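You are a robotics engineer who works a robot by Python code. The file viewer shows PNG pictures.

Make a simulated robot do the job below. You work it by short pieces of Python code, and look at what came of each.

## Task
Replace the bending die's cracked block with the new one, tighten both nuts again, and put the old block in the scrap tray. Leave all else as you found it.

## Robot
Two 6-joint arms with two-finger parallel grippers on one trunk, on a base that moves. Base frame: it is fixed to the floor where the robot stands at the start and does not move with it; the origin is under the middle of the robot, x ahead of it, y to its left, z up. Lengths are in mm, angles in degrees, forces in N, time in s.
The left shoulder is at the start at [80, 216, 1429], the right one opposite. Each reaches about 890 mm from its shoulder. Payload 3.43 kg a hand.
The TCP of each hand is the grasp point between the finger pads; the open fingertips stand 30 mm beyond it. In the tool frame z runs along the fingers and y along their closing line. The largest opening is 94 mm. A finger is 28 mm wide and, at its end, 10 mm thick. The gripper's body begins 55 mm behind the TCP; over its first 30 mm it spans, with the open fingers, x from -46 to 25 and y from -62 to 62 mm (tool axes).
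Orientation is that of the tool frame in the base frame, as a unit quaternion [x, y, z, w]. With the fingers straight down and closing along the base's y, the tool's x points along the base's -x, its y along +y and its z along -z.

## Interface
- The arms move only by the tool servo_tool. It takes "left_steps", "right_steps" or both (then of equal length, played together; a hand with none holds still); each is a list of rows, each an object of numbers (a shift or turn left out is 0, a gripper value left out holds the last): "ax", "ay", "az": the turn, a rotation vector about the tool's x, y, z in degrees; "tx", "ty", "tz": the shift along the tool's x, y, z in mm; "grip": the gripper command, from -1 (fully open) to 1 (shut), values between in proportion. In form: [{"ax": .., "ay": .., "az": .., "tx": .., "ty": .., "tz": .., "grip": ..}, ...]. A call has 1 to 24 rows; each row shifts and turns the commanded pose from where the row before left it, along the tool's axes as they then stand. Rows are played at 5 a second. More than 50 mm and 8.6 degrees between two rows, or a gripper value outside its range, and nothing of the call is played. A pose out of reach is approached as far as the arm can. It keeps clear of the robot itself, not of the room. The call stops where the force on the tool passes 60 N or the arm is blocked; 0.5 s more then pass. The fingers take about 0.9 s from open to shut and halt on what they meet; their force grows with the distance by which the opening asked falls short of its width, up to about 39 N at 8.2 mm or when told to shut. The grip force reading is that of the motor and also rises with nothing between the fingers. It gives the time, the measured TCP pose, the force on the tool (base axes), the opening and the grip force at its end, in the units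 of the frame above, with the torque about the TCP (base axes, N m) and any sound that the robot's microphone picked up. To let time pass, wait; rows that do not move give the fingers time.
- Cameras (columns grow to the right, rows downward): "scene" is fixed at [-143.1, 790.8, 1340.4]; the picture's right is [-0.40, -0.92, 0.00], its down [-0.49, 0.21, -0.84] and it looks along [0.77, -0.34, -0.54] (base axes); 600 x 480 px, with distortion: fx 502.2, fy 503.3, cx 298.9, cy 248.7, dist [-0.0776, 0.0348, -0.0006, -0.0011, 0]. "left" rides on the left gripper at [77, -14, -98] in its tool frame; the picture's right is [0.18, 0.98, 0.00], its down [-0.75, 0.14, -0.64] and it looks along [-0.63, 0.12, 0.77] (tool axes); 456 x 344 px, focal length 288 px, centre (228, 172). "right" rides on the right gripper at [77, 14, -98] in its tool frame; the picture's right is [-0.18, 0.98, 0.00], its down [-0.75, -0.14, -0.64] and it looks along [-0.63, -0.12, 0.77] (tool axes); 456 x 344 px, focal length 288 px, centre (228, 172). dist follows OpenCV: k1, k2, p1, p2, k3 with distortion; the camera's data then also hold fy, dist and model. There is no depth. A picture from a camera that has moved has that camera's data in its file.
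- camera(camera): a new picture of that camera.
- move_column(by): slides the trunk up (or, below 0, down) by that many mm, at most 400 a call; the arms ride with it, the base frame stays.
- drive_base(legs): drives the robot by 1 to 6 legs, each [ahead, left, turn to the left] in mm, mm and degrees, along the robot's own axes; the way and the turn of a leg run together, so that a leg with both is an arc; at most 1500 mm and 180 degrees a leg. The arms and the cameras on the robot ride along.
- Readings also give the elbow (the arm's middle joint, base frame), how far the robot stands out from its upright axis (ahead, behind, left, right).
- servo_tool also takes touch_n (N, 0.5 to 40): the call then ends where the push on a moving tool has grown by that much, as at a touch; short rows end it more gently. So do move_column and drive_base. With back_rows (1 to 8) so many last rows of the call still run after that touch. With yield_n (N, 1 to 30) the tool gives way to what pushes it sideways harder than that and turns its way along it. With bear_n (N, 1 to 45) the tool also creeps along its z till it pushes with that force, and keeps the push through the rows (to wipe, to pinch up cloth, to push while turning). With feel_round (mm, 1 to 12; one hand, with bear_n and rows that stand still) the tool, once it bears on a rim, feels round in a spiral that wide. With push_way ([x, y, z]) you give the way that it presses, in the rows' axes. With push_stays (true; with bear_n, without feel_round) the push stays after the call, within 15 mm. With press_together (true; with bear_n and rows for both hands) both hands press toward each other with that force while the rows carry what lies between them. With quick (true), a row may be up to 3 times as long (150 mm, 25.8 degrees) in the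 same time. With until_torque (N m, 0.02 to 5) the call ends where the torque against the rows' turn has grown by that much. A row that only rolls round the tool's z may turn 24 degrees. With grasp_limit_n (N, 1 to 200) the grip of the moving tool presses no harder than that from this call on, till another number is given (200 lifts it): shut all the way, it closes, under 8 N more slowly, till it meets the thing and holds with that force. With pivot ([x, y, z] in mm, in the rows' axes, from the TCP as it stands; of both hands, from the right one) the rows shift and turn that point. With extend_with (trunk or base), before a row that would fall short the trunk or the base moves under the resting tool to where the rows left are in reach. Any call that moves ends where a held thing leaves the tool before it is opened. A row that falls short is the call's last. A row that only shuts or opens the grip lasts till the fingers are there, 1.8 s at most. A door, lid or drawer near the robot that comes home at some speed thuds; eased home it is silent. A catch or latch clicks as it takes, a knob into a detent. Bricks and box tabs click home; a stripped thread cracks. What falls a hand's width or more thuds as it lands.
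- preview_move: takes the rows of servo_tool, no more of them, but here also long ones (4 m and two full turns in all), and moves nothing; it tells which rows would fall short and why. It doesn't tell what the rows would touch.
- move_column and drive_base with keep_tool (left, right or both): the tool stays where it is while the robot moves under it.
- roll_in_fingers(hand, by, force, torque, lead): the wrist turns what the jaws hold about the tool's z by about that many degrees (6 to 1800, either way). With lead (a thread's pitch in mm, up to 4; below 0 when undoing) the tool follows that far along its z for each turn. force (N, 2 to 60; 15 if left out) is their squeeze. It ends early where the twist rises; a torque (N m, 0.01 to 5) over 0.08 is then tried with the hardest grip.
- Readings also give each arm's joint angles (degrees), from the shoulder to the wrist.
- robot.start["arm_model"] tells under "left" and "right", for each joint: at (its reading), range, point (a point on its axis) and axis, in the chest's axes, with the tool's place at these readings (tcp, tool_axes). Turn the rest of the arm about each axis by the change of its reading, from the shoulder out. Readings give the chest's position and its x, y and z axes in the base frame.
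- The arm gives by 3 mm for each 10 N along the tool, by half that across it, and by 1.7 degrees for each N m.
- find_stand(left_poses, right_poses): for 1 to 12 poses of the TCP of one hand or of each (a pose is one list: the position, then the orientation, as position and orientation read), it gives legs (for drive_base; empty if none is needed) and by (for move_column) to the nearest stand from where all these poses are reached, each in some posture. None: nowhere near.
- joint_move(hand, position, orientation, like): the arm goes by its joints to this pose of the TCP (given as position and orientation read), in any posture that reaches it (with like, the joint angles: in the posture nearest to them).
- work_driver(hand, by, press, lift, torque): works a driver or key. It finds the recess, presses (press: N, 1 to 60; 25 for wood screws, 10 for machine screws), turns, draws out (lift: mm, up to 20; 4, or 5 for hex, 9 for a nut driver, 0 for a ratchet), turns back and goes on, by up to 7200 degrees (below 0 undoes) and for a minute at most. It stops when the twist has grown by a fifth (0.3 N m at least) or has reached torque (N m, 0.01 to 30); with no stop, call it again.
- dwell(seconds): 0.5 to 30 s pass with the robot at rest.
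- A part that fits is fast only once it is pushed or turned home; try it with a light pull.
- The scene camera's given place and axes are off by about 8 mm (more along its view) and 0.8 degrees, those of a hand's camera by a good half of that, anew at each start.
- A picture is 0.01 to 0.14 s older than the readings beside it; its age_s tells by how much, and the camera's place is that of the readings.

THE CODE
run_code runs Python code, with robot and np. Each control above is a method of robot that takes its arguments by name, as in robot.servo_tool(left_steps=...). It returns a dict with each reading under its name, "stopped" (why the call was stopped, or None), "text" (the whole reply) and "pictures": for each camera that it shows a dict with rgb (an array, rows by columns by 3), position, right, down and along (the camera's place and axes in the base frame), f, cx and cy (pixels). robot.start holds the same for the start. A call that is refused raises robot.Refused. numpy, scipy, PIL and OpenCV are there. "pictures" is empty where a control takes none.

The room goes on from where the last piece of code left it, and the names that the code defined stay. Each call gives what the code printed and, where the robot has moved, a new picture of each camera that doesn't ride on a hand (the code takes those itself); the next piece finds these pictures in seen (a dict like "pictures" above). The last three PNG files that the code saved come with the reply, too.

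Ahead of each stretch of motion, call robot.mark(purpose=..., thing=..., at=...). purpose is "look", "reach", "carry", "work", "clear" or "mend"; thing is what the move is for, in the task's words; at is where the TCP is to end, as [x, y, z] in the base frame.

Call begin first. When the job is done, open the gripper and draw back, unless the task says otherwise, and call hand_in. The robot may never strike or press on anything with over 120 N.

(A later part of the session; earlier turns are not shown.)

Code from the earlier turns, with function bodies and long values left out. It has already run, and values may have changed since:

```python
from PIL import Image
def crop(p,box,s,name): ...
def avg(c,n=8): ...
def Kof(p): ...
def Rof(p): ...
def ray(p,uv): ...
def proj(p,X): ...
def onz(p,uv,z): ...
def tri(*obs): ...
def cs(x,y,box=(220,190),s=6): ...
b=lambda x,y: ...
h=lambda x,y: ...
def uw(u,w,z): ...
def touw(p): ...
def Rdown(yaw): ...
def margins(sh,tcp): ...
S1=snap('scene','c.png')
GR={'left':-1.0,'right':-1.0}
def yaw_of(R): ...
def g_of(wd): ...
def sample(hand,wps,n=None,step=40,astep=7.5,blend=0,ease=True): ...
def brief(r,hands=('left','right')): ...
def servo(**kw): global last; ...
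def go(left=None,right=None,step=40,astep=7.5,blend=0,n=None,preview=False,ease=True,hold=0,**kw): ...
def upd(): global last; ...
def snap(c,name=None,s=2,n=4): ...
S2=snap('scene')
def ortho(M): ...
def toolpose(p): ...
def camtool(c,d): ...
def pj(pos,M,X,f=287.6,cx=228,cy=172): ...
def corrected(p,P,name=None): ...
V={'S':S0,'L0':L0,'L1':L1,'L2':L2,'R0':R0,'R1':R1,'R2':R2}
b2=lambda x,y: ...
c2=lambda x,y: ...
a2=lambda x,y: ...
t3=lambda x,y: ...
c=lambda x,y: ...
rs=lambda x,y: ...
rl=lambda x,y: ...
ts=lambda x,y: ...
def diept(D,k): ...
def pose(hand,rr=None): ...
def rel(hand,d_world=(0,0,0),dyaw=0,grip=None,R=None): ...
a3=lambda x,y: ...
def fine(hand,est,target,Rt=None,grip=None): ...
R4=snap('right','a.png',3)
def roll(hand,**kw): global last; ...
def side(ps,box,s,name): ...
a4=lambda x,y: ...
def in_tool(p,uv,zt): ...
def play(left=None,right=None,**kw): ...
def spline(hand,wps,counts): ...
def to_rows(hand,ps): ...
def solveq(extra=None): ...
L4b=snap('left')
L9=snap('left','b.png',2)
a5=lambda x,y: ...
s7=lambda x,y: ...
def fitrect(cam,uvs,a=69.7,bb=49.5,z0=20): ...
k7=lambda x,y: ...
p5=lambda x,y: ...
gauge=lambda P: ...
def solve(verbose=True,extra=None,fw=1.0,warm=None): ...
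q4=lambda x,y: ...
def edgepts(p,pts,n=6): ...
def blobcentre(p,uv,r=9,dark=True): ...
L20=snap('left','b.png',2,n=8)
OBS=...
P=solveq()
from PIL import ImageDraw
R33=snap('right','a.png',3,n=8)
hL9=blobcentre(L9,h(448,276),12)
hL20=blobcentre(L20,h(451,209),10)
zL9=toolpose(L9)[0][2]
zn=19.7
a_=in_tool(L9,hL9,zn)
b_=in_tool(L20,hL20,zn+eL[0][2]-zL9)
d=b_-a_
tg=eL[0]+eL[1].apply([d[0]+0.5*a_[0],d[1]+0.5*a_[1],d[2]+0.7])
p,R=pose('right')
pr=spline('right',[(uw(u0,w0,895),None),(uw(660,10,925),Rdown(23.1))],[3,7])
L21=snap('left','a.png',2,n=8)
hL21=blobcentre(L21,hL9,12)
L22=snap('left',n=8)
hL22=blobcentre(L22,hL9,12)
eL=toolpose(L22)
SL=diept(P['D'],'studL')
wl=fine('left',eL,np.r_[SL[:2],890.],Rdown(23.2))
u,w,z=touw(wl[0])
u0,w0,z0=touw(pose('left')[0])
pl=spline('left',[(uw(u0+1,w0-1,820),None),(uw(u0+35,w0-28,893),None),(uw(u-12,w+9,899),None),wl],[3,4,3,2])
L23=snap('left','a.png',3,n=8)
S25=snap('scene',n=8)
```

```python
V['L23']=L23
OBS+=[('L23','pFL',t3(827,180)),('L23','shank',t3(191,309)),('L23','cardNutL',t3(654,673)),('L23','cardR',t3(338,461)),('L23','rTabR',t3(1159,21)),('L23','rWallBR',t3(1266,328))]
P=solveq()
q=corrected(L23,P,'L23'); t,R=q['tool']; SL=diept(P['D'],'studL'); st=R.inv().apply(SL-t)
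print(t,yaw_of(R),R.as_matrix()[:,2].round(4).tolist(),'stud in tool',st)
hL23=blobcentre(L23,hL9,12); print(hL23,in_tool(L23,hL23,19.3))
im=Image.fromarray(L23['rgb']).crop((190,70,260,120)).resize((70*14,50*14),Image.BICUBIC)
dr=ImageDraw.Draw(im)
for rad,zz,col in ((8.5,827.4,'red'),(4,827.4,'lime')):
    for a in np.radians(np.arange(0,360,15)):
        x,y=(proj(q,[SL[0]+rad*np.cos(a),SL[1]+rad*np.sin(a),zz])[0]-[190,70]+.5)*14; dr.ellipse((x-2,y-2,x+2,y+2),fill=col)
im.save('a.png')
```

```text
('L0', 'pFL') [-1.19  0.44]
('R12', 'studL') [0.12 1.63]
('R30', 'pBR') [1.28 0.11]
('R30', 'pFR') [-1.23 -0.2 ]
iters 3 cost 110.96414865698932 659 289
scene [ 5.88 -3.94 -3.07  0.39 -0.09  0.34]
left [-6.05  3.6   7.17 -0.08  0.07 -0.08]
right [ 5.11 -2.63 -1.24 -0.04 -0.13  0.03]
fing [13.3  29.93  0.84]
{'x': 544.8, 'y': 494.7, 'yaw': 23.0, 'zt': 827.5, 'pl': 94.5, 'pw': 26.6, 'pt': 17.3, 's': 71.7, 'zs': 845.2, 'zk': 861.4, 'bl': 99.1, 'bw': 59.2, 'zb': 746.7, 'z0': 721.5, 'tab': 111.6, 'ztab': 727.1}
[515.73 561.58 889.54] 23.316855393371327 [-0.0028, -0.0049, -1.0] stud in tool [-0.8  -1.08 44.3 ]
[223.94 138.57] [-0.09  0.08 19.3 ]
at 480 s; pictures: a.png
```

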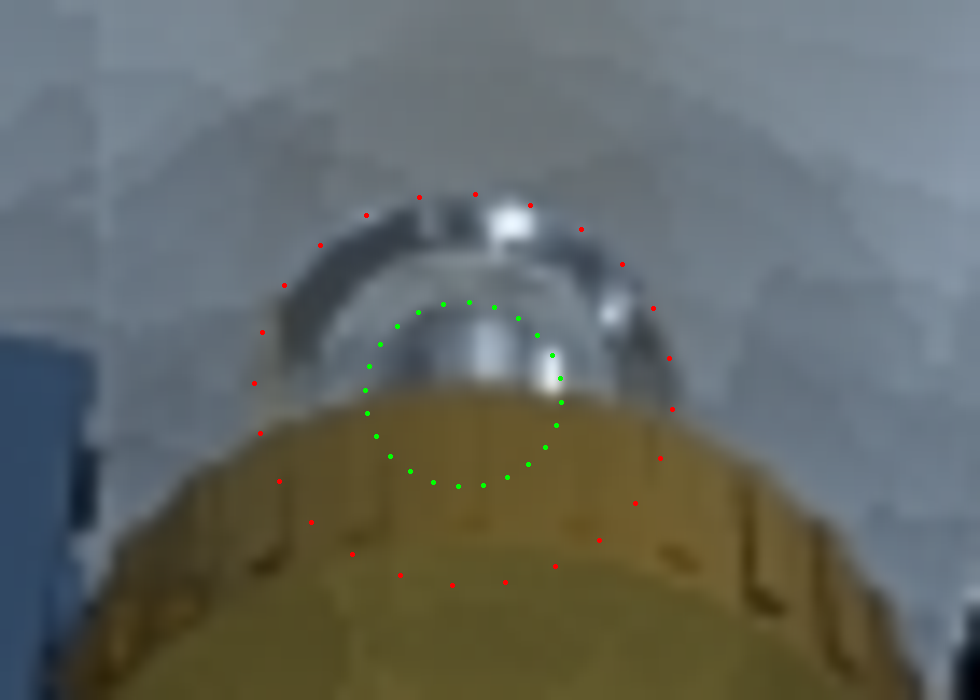

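```python
servo(left_steps=[{'tx':-0.7,'ty':-0.95,'tz':4.0},{'tz':4.0}]+[{'tz':2.0}]*10,touch_n=5)
L24=snap('left','a.png',3,n=8); print(toolpose(L24)[0])
```

```text
t 482.6 stopped: stopped in row 12 (left hand): the force on the tool changed by as much as was asked; the commanded pose now lies on the row's line, as far along as the tool got
left [517.9 562.2 866.5] uw [696.95 313.93 866.5 ] yaw 23.4 z [-0.002, -0.002, -1.0] F [0.3, 2.2, -2.6] T [0.13, -0.02, 0.01] w 28.1 gf 39.0 J [-16.1, 5.7, 0.0, 90.9, 0.1, -96.6, 2.1]
  > left joints allow a turn about the tool's z of: [170.0, -170.0]
  > stopped in row 12 (left hand): the force on the tool changed by as much as was asked; the commanded pose now lies on the row's line, as far along as the tool got
[518.26 561.36 866.39]
at 483 s; pictures: scene, a.png
```

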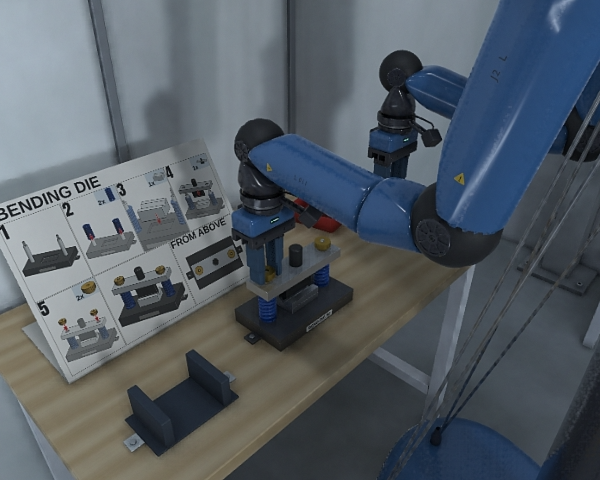

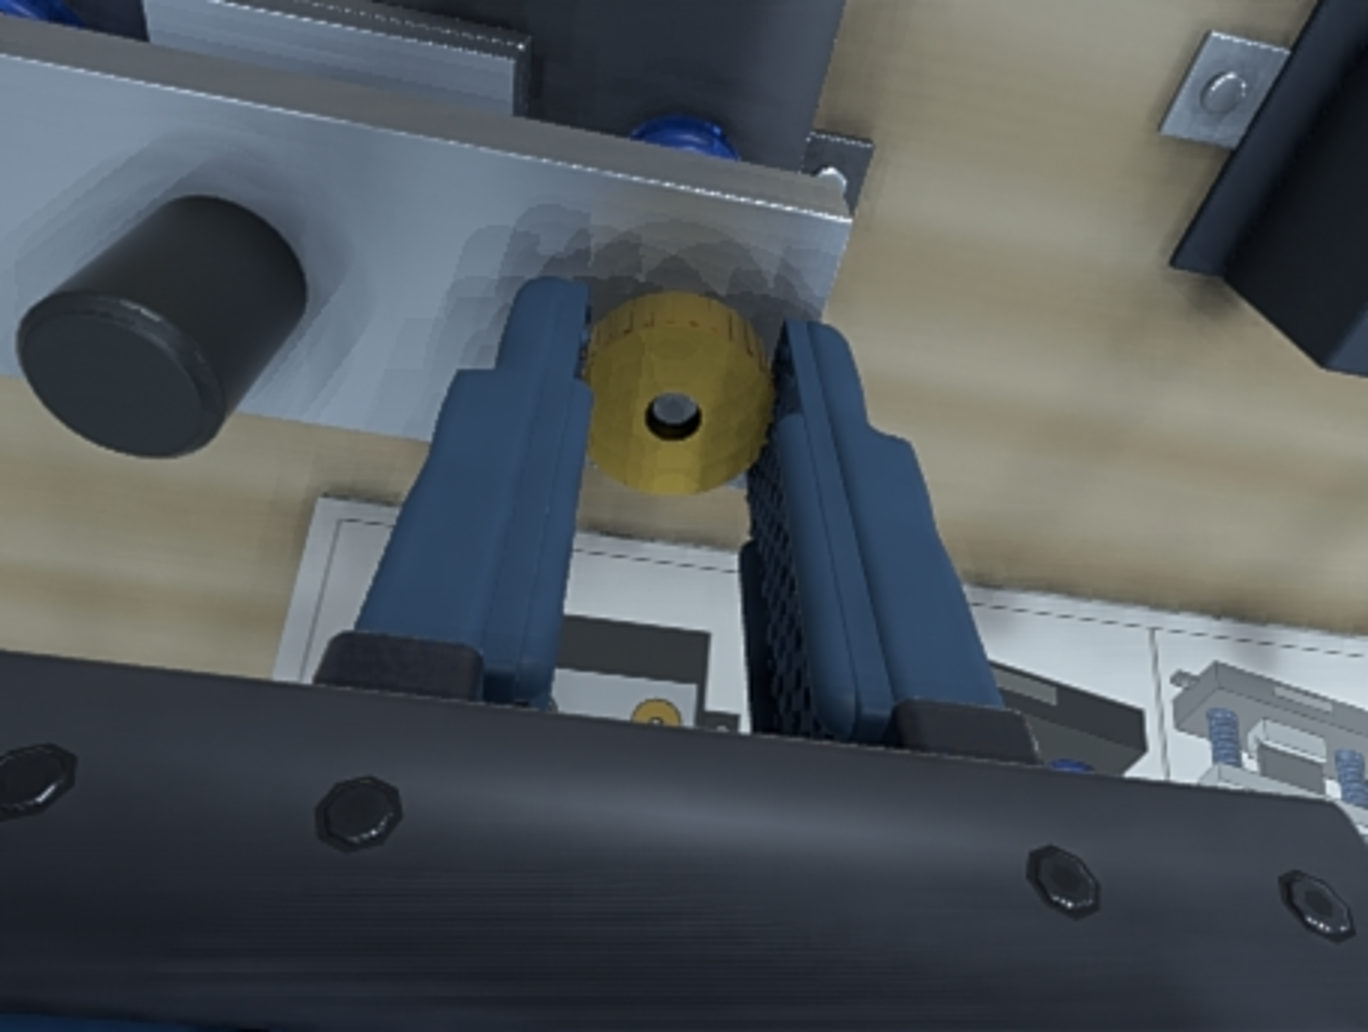

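```python
robot.mark(purpose="work",thing="left nut",at=[float(SL[0]),float(SL[1]),861.])
rr=roll('left',by=1800,force=20,lead=1.25,torque=0.9)
L25=snap('left','a.png',3,n=8)
```

```text
t 541.5 stopped: None
left [516.6 561.1 862. ] uw [695.32 313.43 862.  ] yaw -127.7 z [-0.01, 0.002, -1.0] F [0.0, -0.3, 0.1] T [-0.02, 0.02, -0.02] w 44.5 gf 0.1 J [-16.3, 5.9, 0.0, 89.8, -0.3, -96.2, -148.8]
  > fingers rolled: 1050.0
  > strokes: 7
at 542 s; pictures: scene, a.png
```

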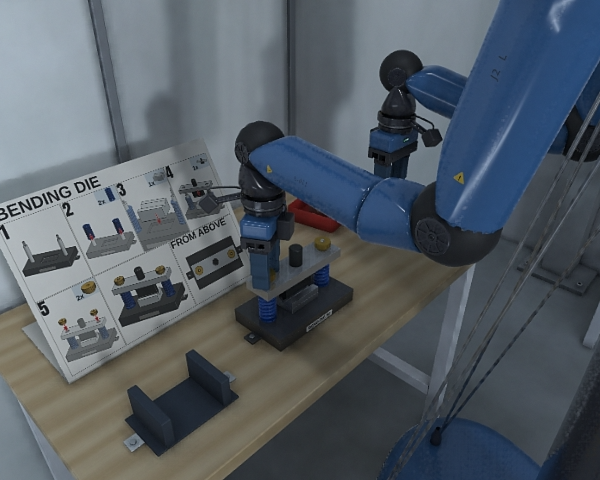

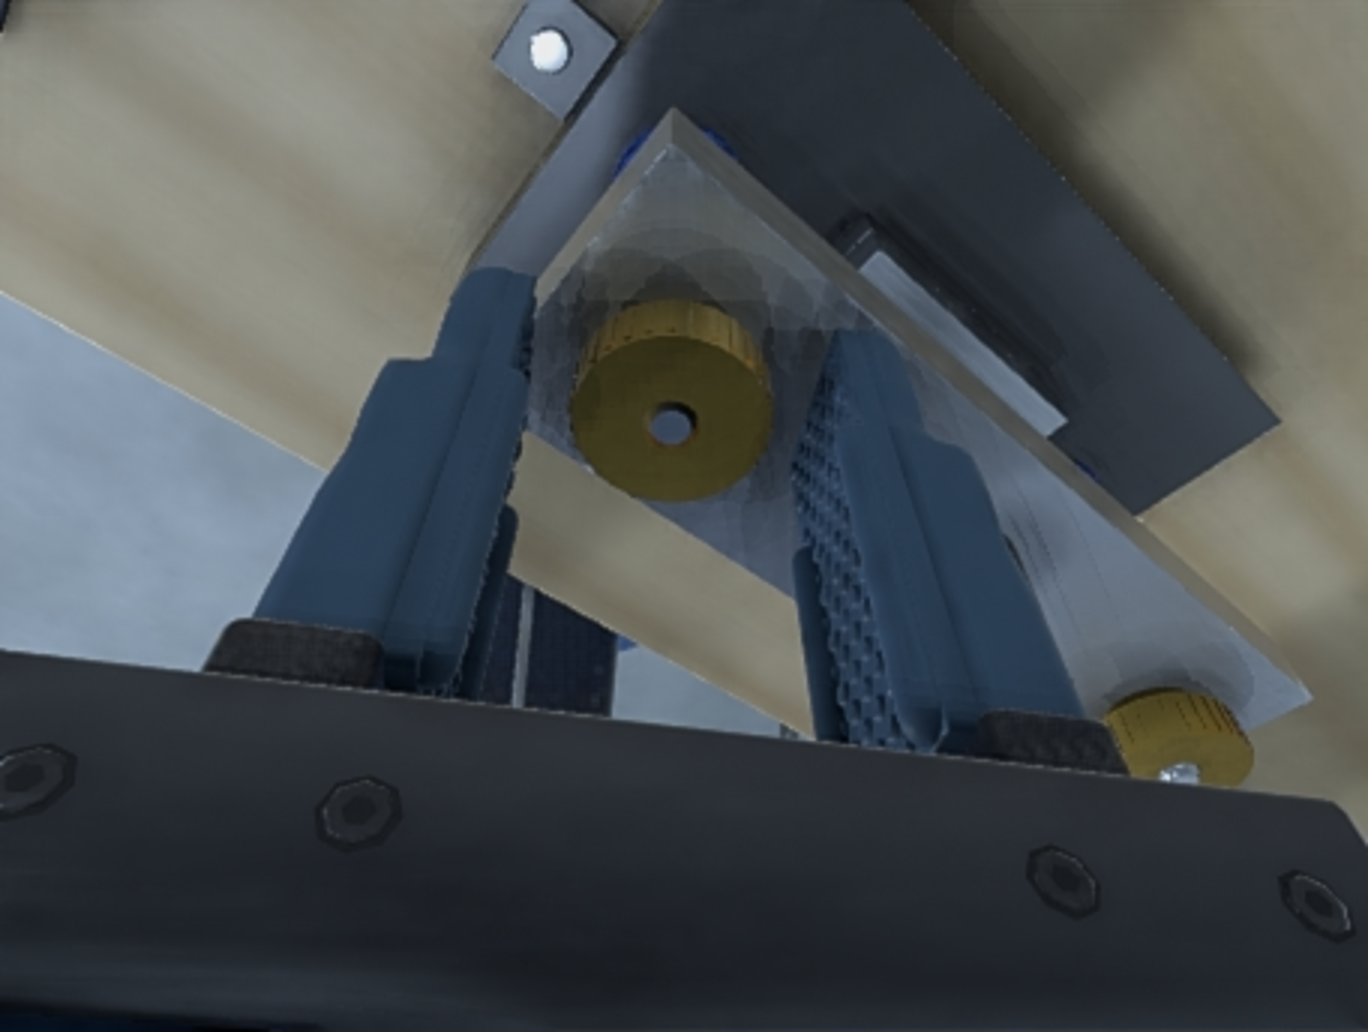

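```python
rr=roll('left',by=900,force=20,lead=1.25,torque=0.9)
L26=snap('left','a.png',3,n=8); side([L4b,L26],(186,98,258,172),10,'b.png')
```

```text
t 586.6 stopped: it turns too hard, or the strokes slip, at about 0.52 N m
left [517.  560.7 860. ] uw [695.53 312.91 860.  ] yaw -104.9 z [-0.006, 0.005, -1.0] F [-0.9, 0.0, 0.4] T [-0.01, -0.02, 0.02] w 44.9 gf 0.0 J [-16.4, 5.6, 0.0, 89.7, -0.3, -95.4, -126.0]
  > fingers rolled: 500.0
  > strokes: 5
  > stopped: it turns too hard, or the strokes slip, at about 0.52 N m
at 587 s; pictures: scene, a.png, b.png
```

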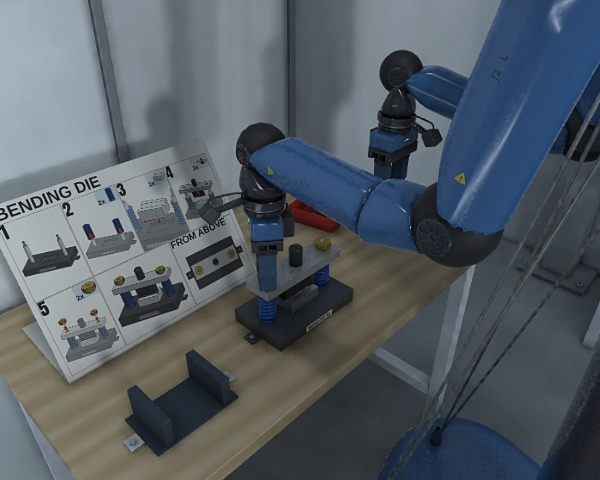

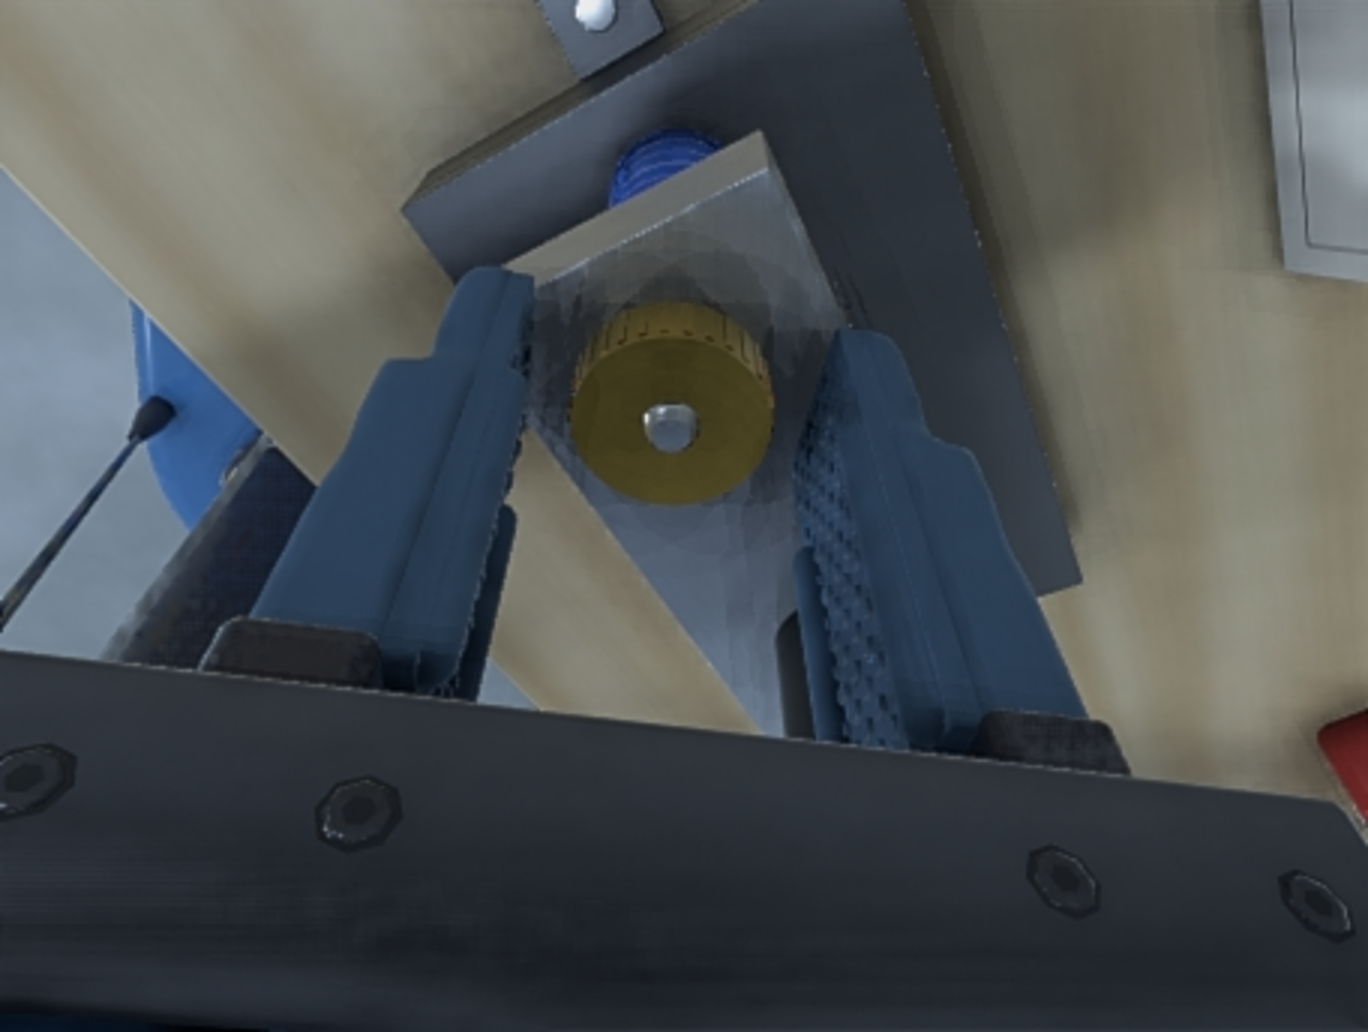

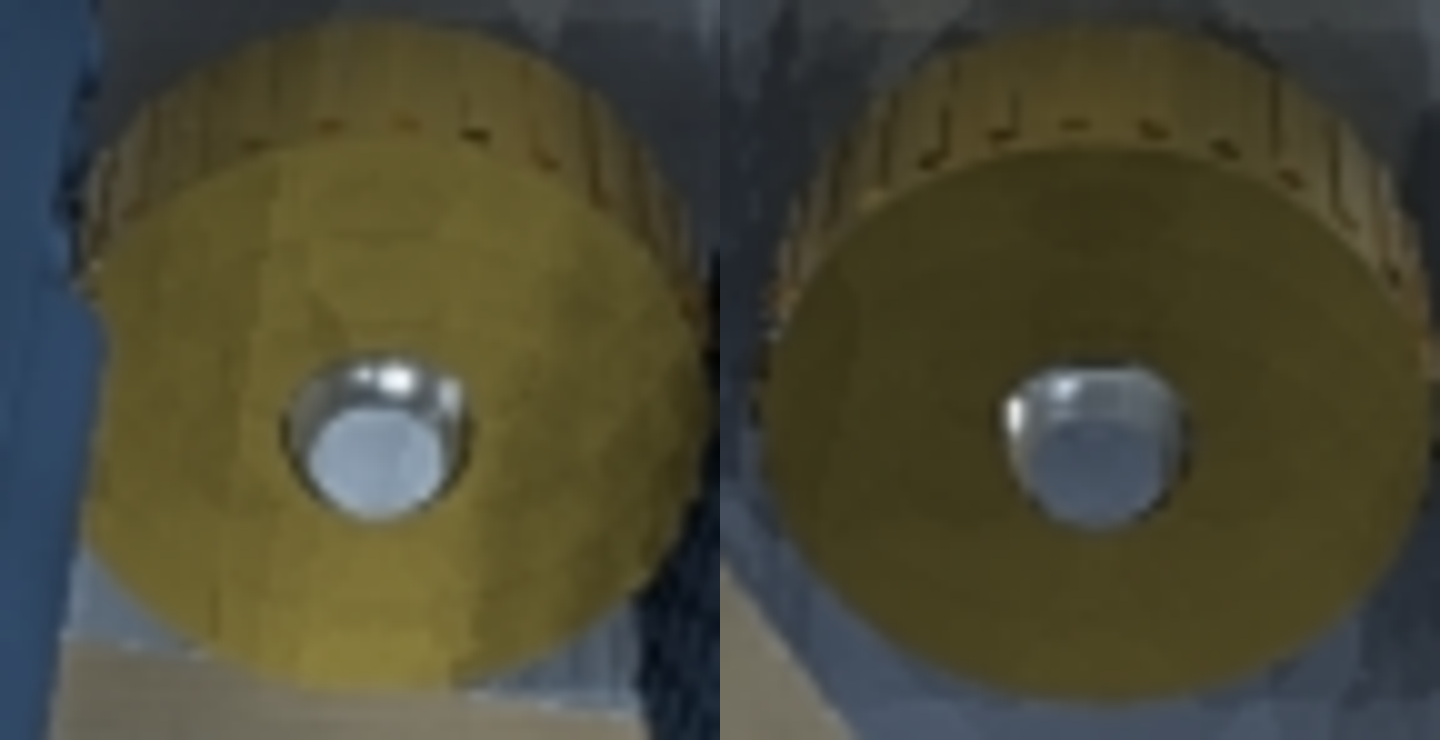

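```python
p,R=pose('left'); u0,w0,z0=touw(p)
pl=spline('left',[(uw(u0,w0,900),None),(uw(630,450,930),None,-1.0)],[3,6])
pr=[(pose('right')[0],pose('right')[1],GR['right'])]*3+[(pose('right')[0],pose('right')[1],-1.0)]
robot.mark(purpose="clear",thing="bending die",at=[float(x) for x in uw(630,450,930)])
play(left=pl,right=pr)
S26=snap('scene','c.png',2,n=8); side([S2,S26],(232,228,362,356),5,'a.png'); side([S1,S26],(280,172,380,240),7,'b.png')
```

```text
t 589.0 stopped: None
left [402.6 663.1 930.2] uw [630.48 451.98 930.2 ] yaw -105.0 z [-0.005, 0.006, -1.0] F [-0.4, 0.5, 0.6] T [0.03, 0.0, -0.02] w 93.9 gf 0.1 J [6.5, -0.2, 0.0, 109.2, -0.4, -108.9, -149.0]
right [606.  269.6 925.2] uw [663.19  10.23 925.2 ] yaw 23.4 z [0.002, 0.002, -1.0] F [0.4, -0.1, -0.1] T [0.02, 0.02, -0.03] w 94.1 gf 0.1 J [-7.8, -12.4, 0.0, 120.4, 0.0, -107.8, 21.8]
  > left joints allow a turn about the tool's z of: [20.0, -320.0]
  > right joints allow a turn about the tool's z of: [150.0, -190.0]
at 589 s; pictures: scene, c.png, a.png, b.png
```

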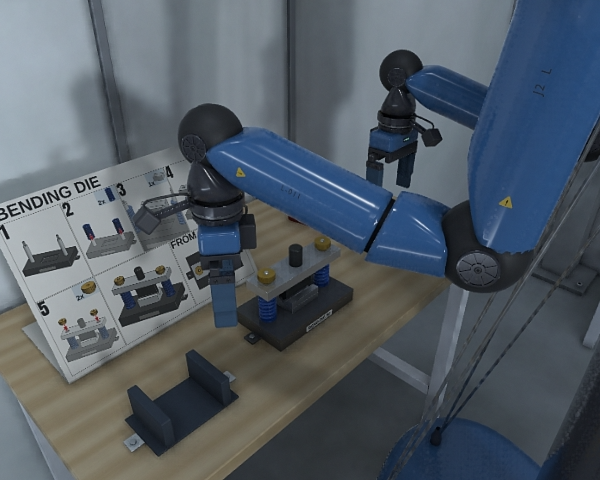

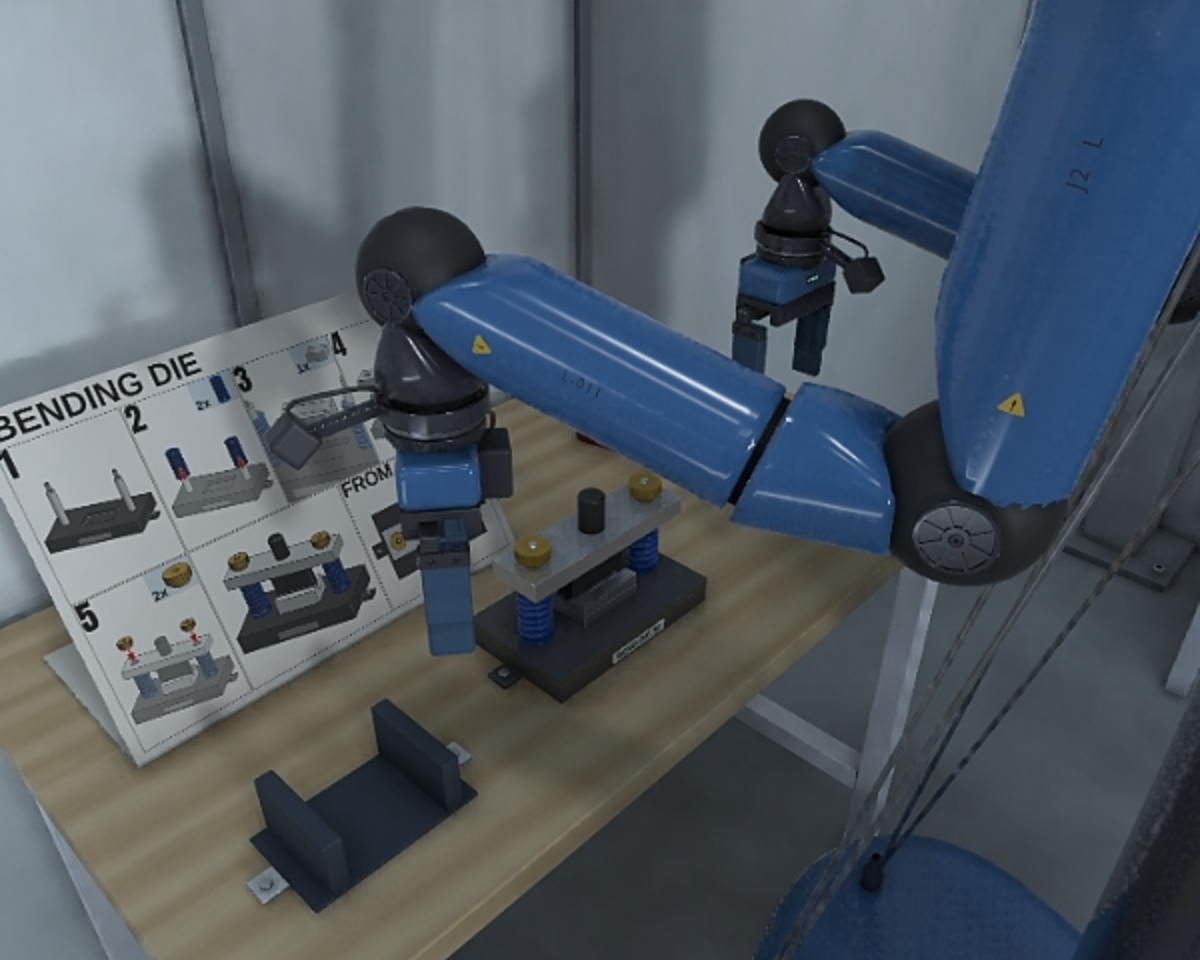

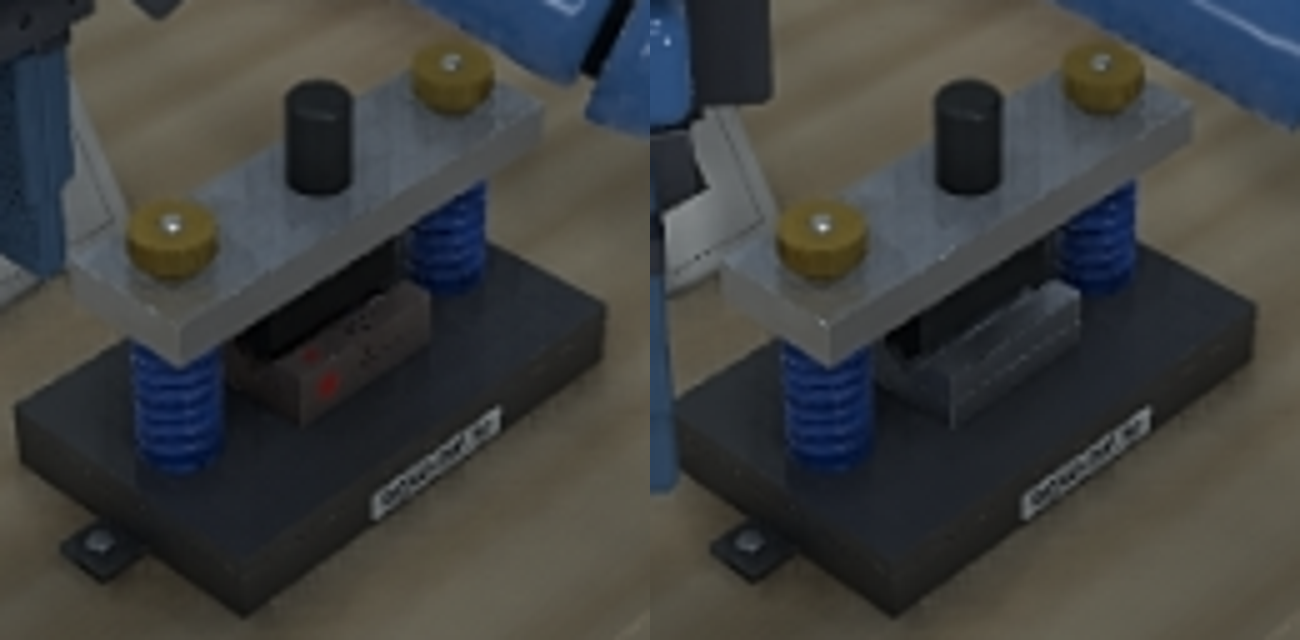

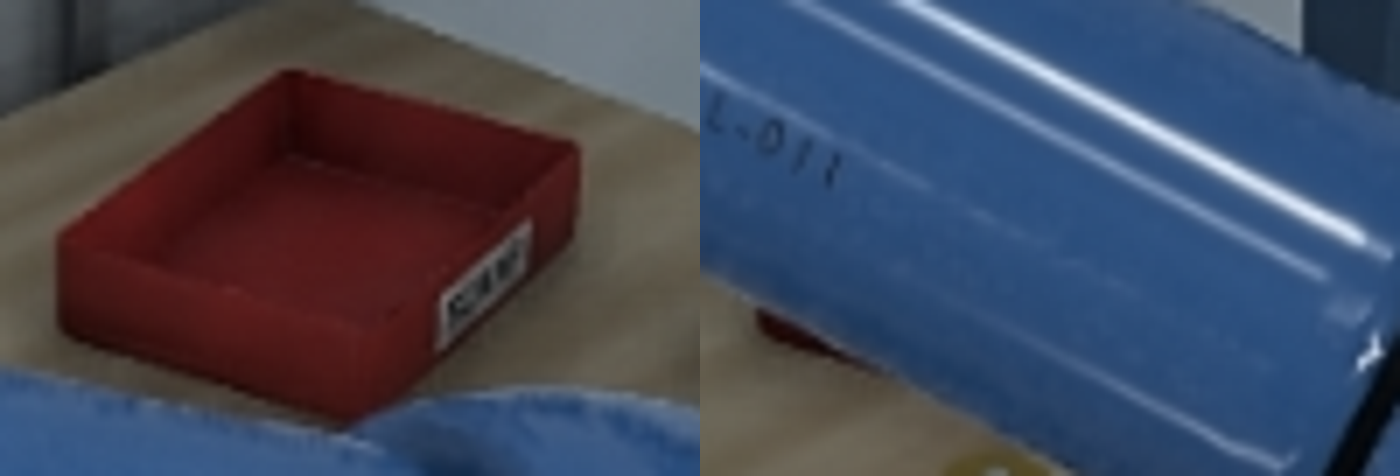

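```python
R34=snap('right','a.png',2); L27=snap('left','b.png',2)
```

```text
at 589 s; pictures: a.png, b.png
```

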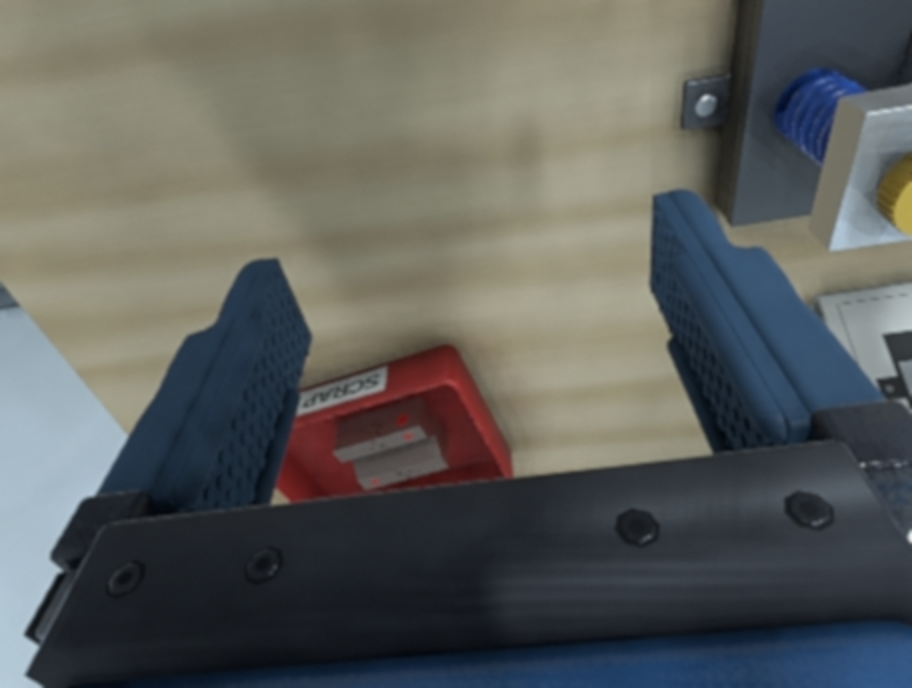

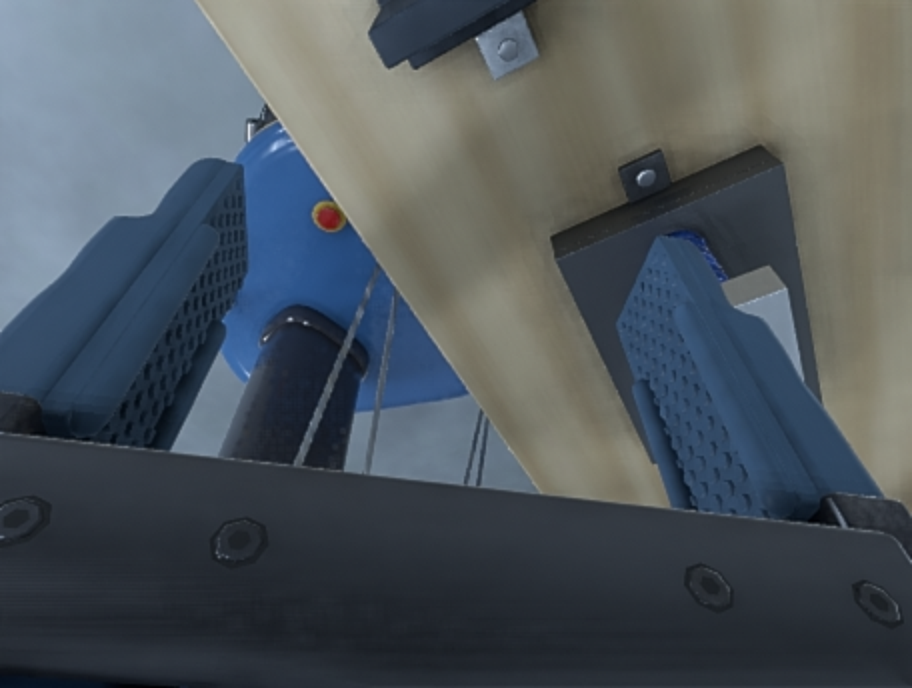

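Request:
hand_in()

```text
Handed in.
```

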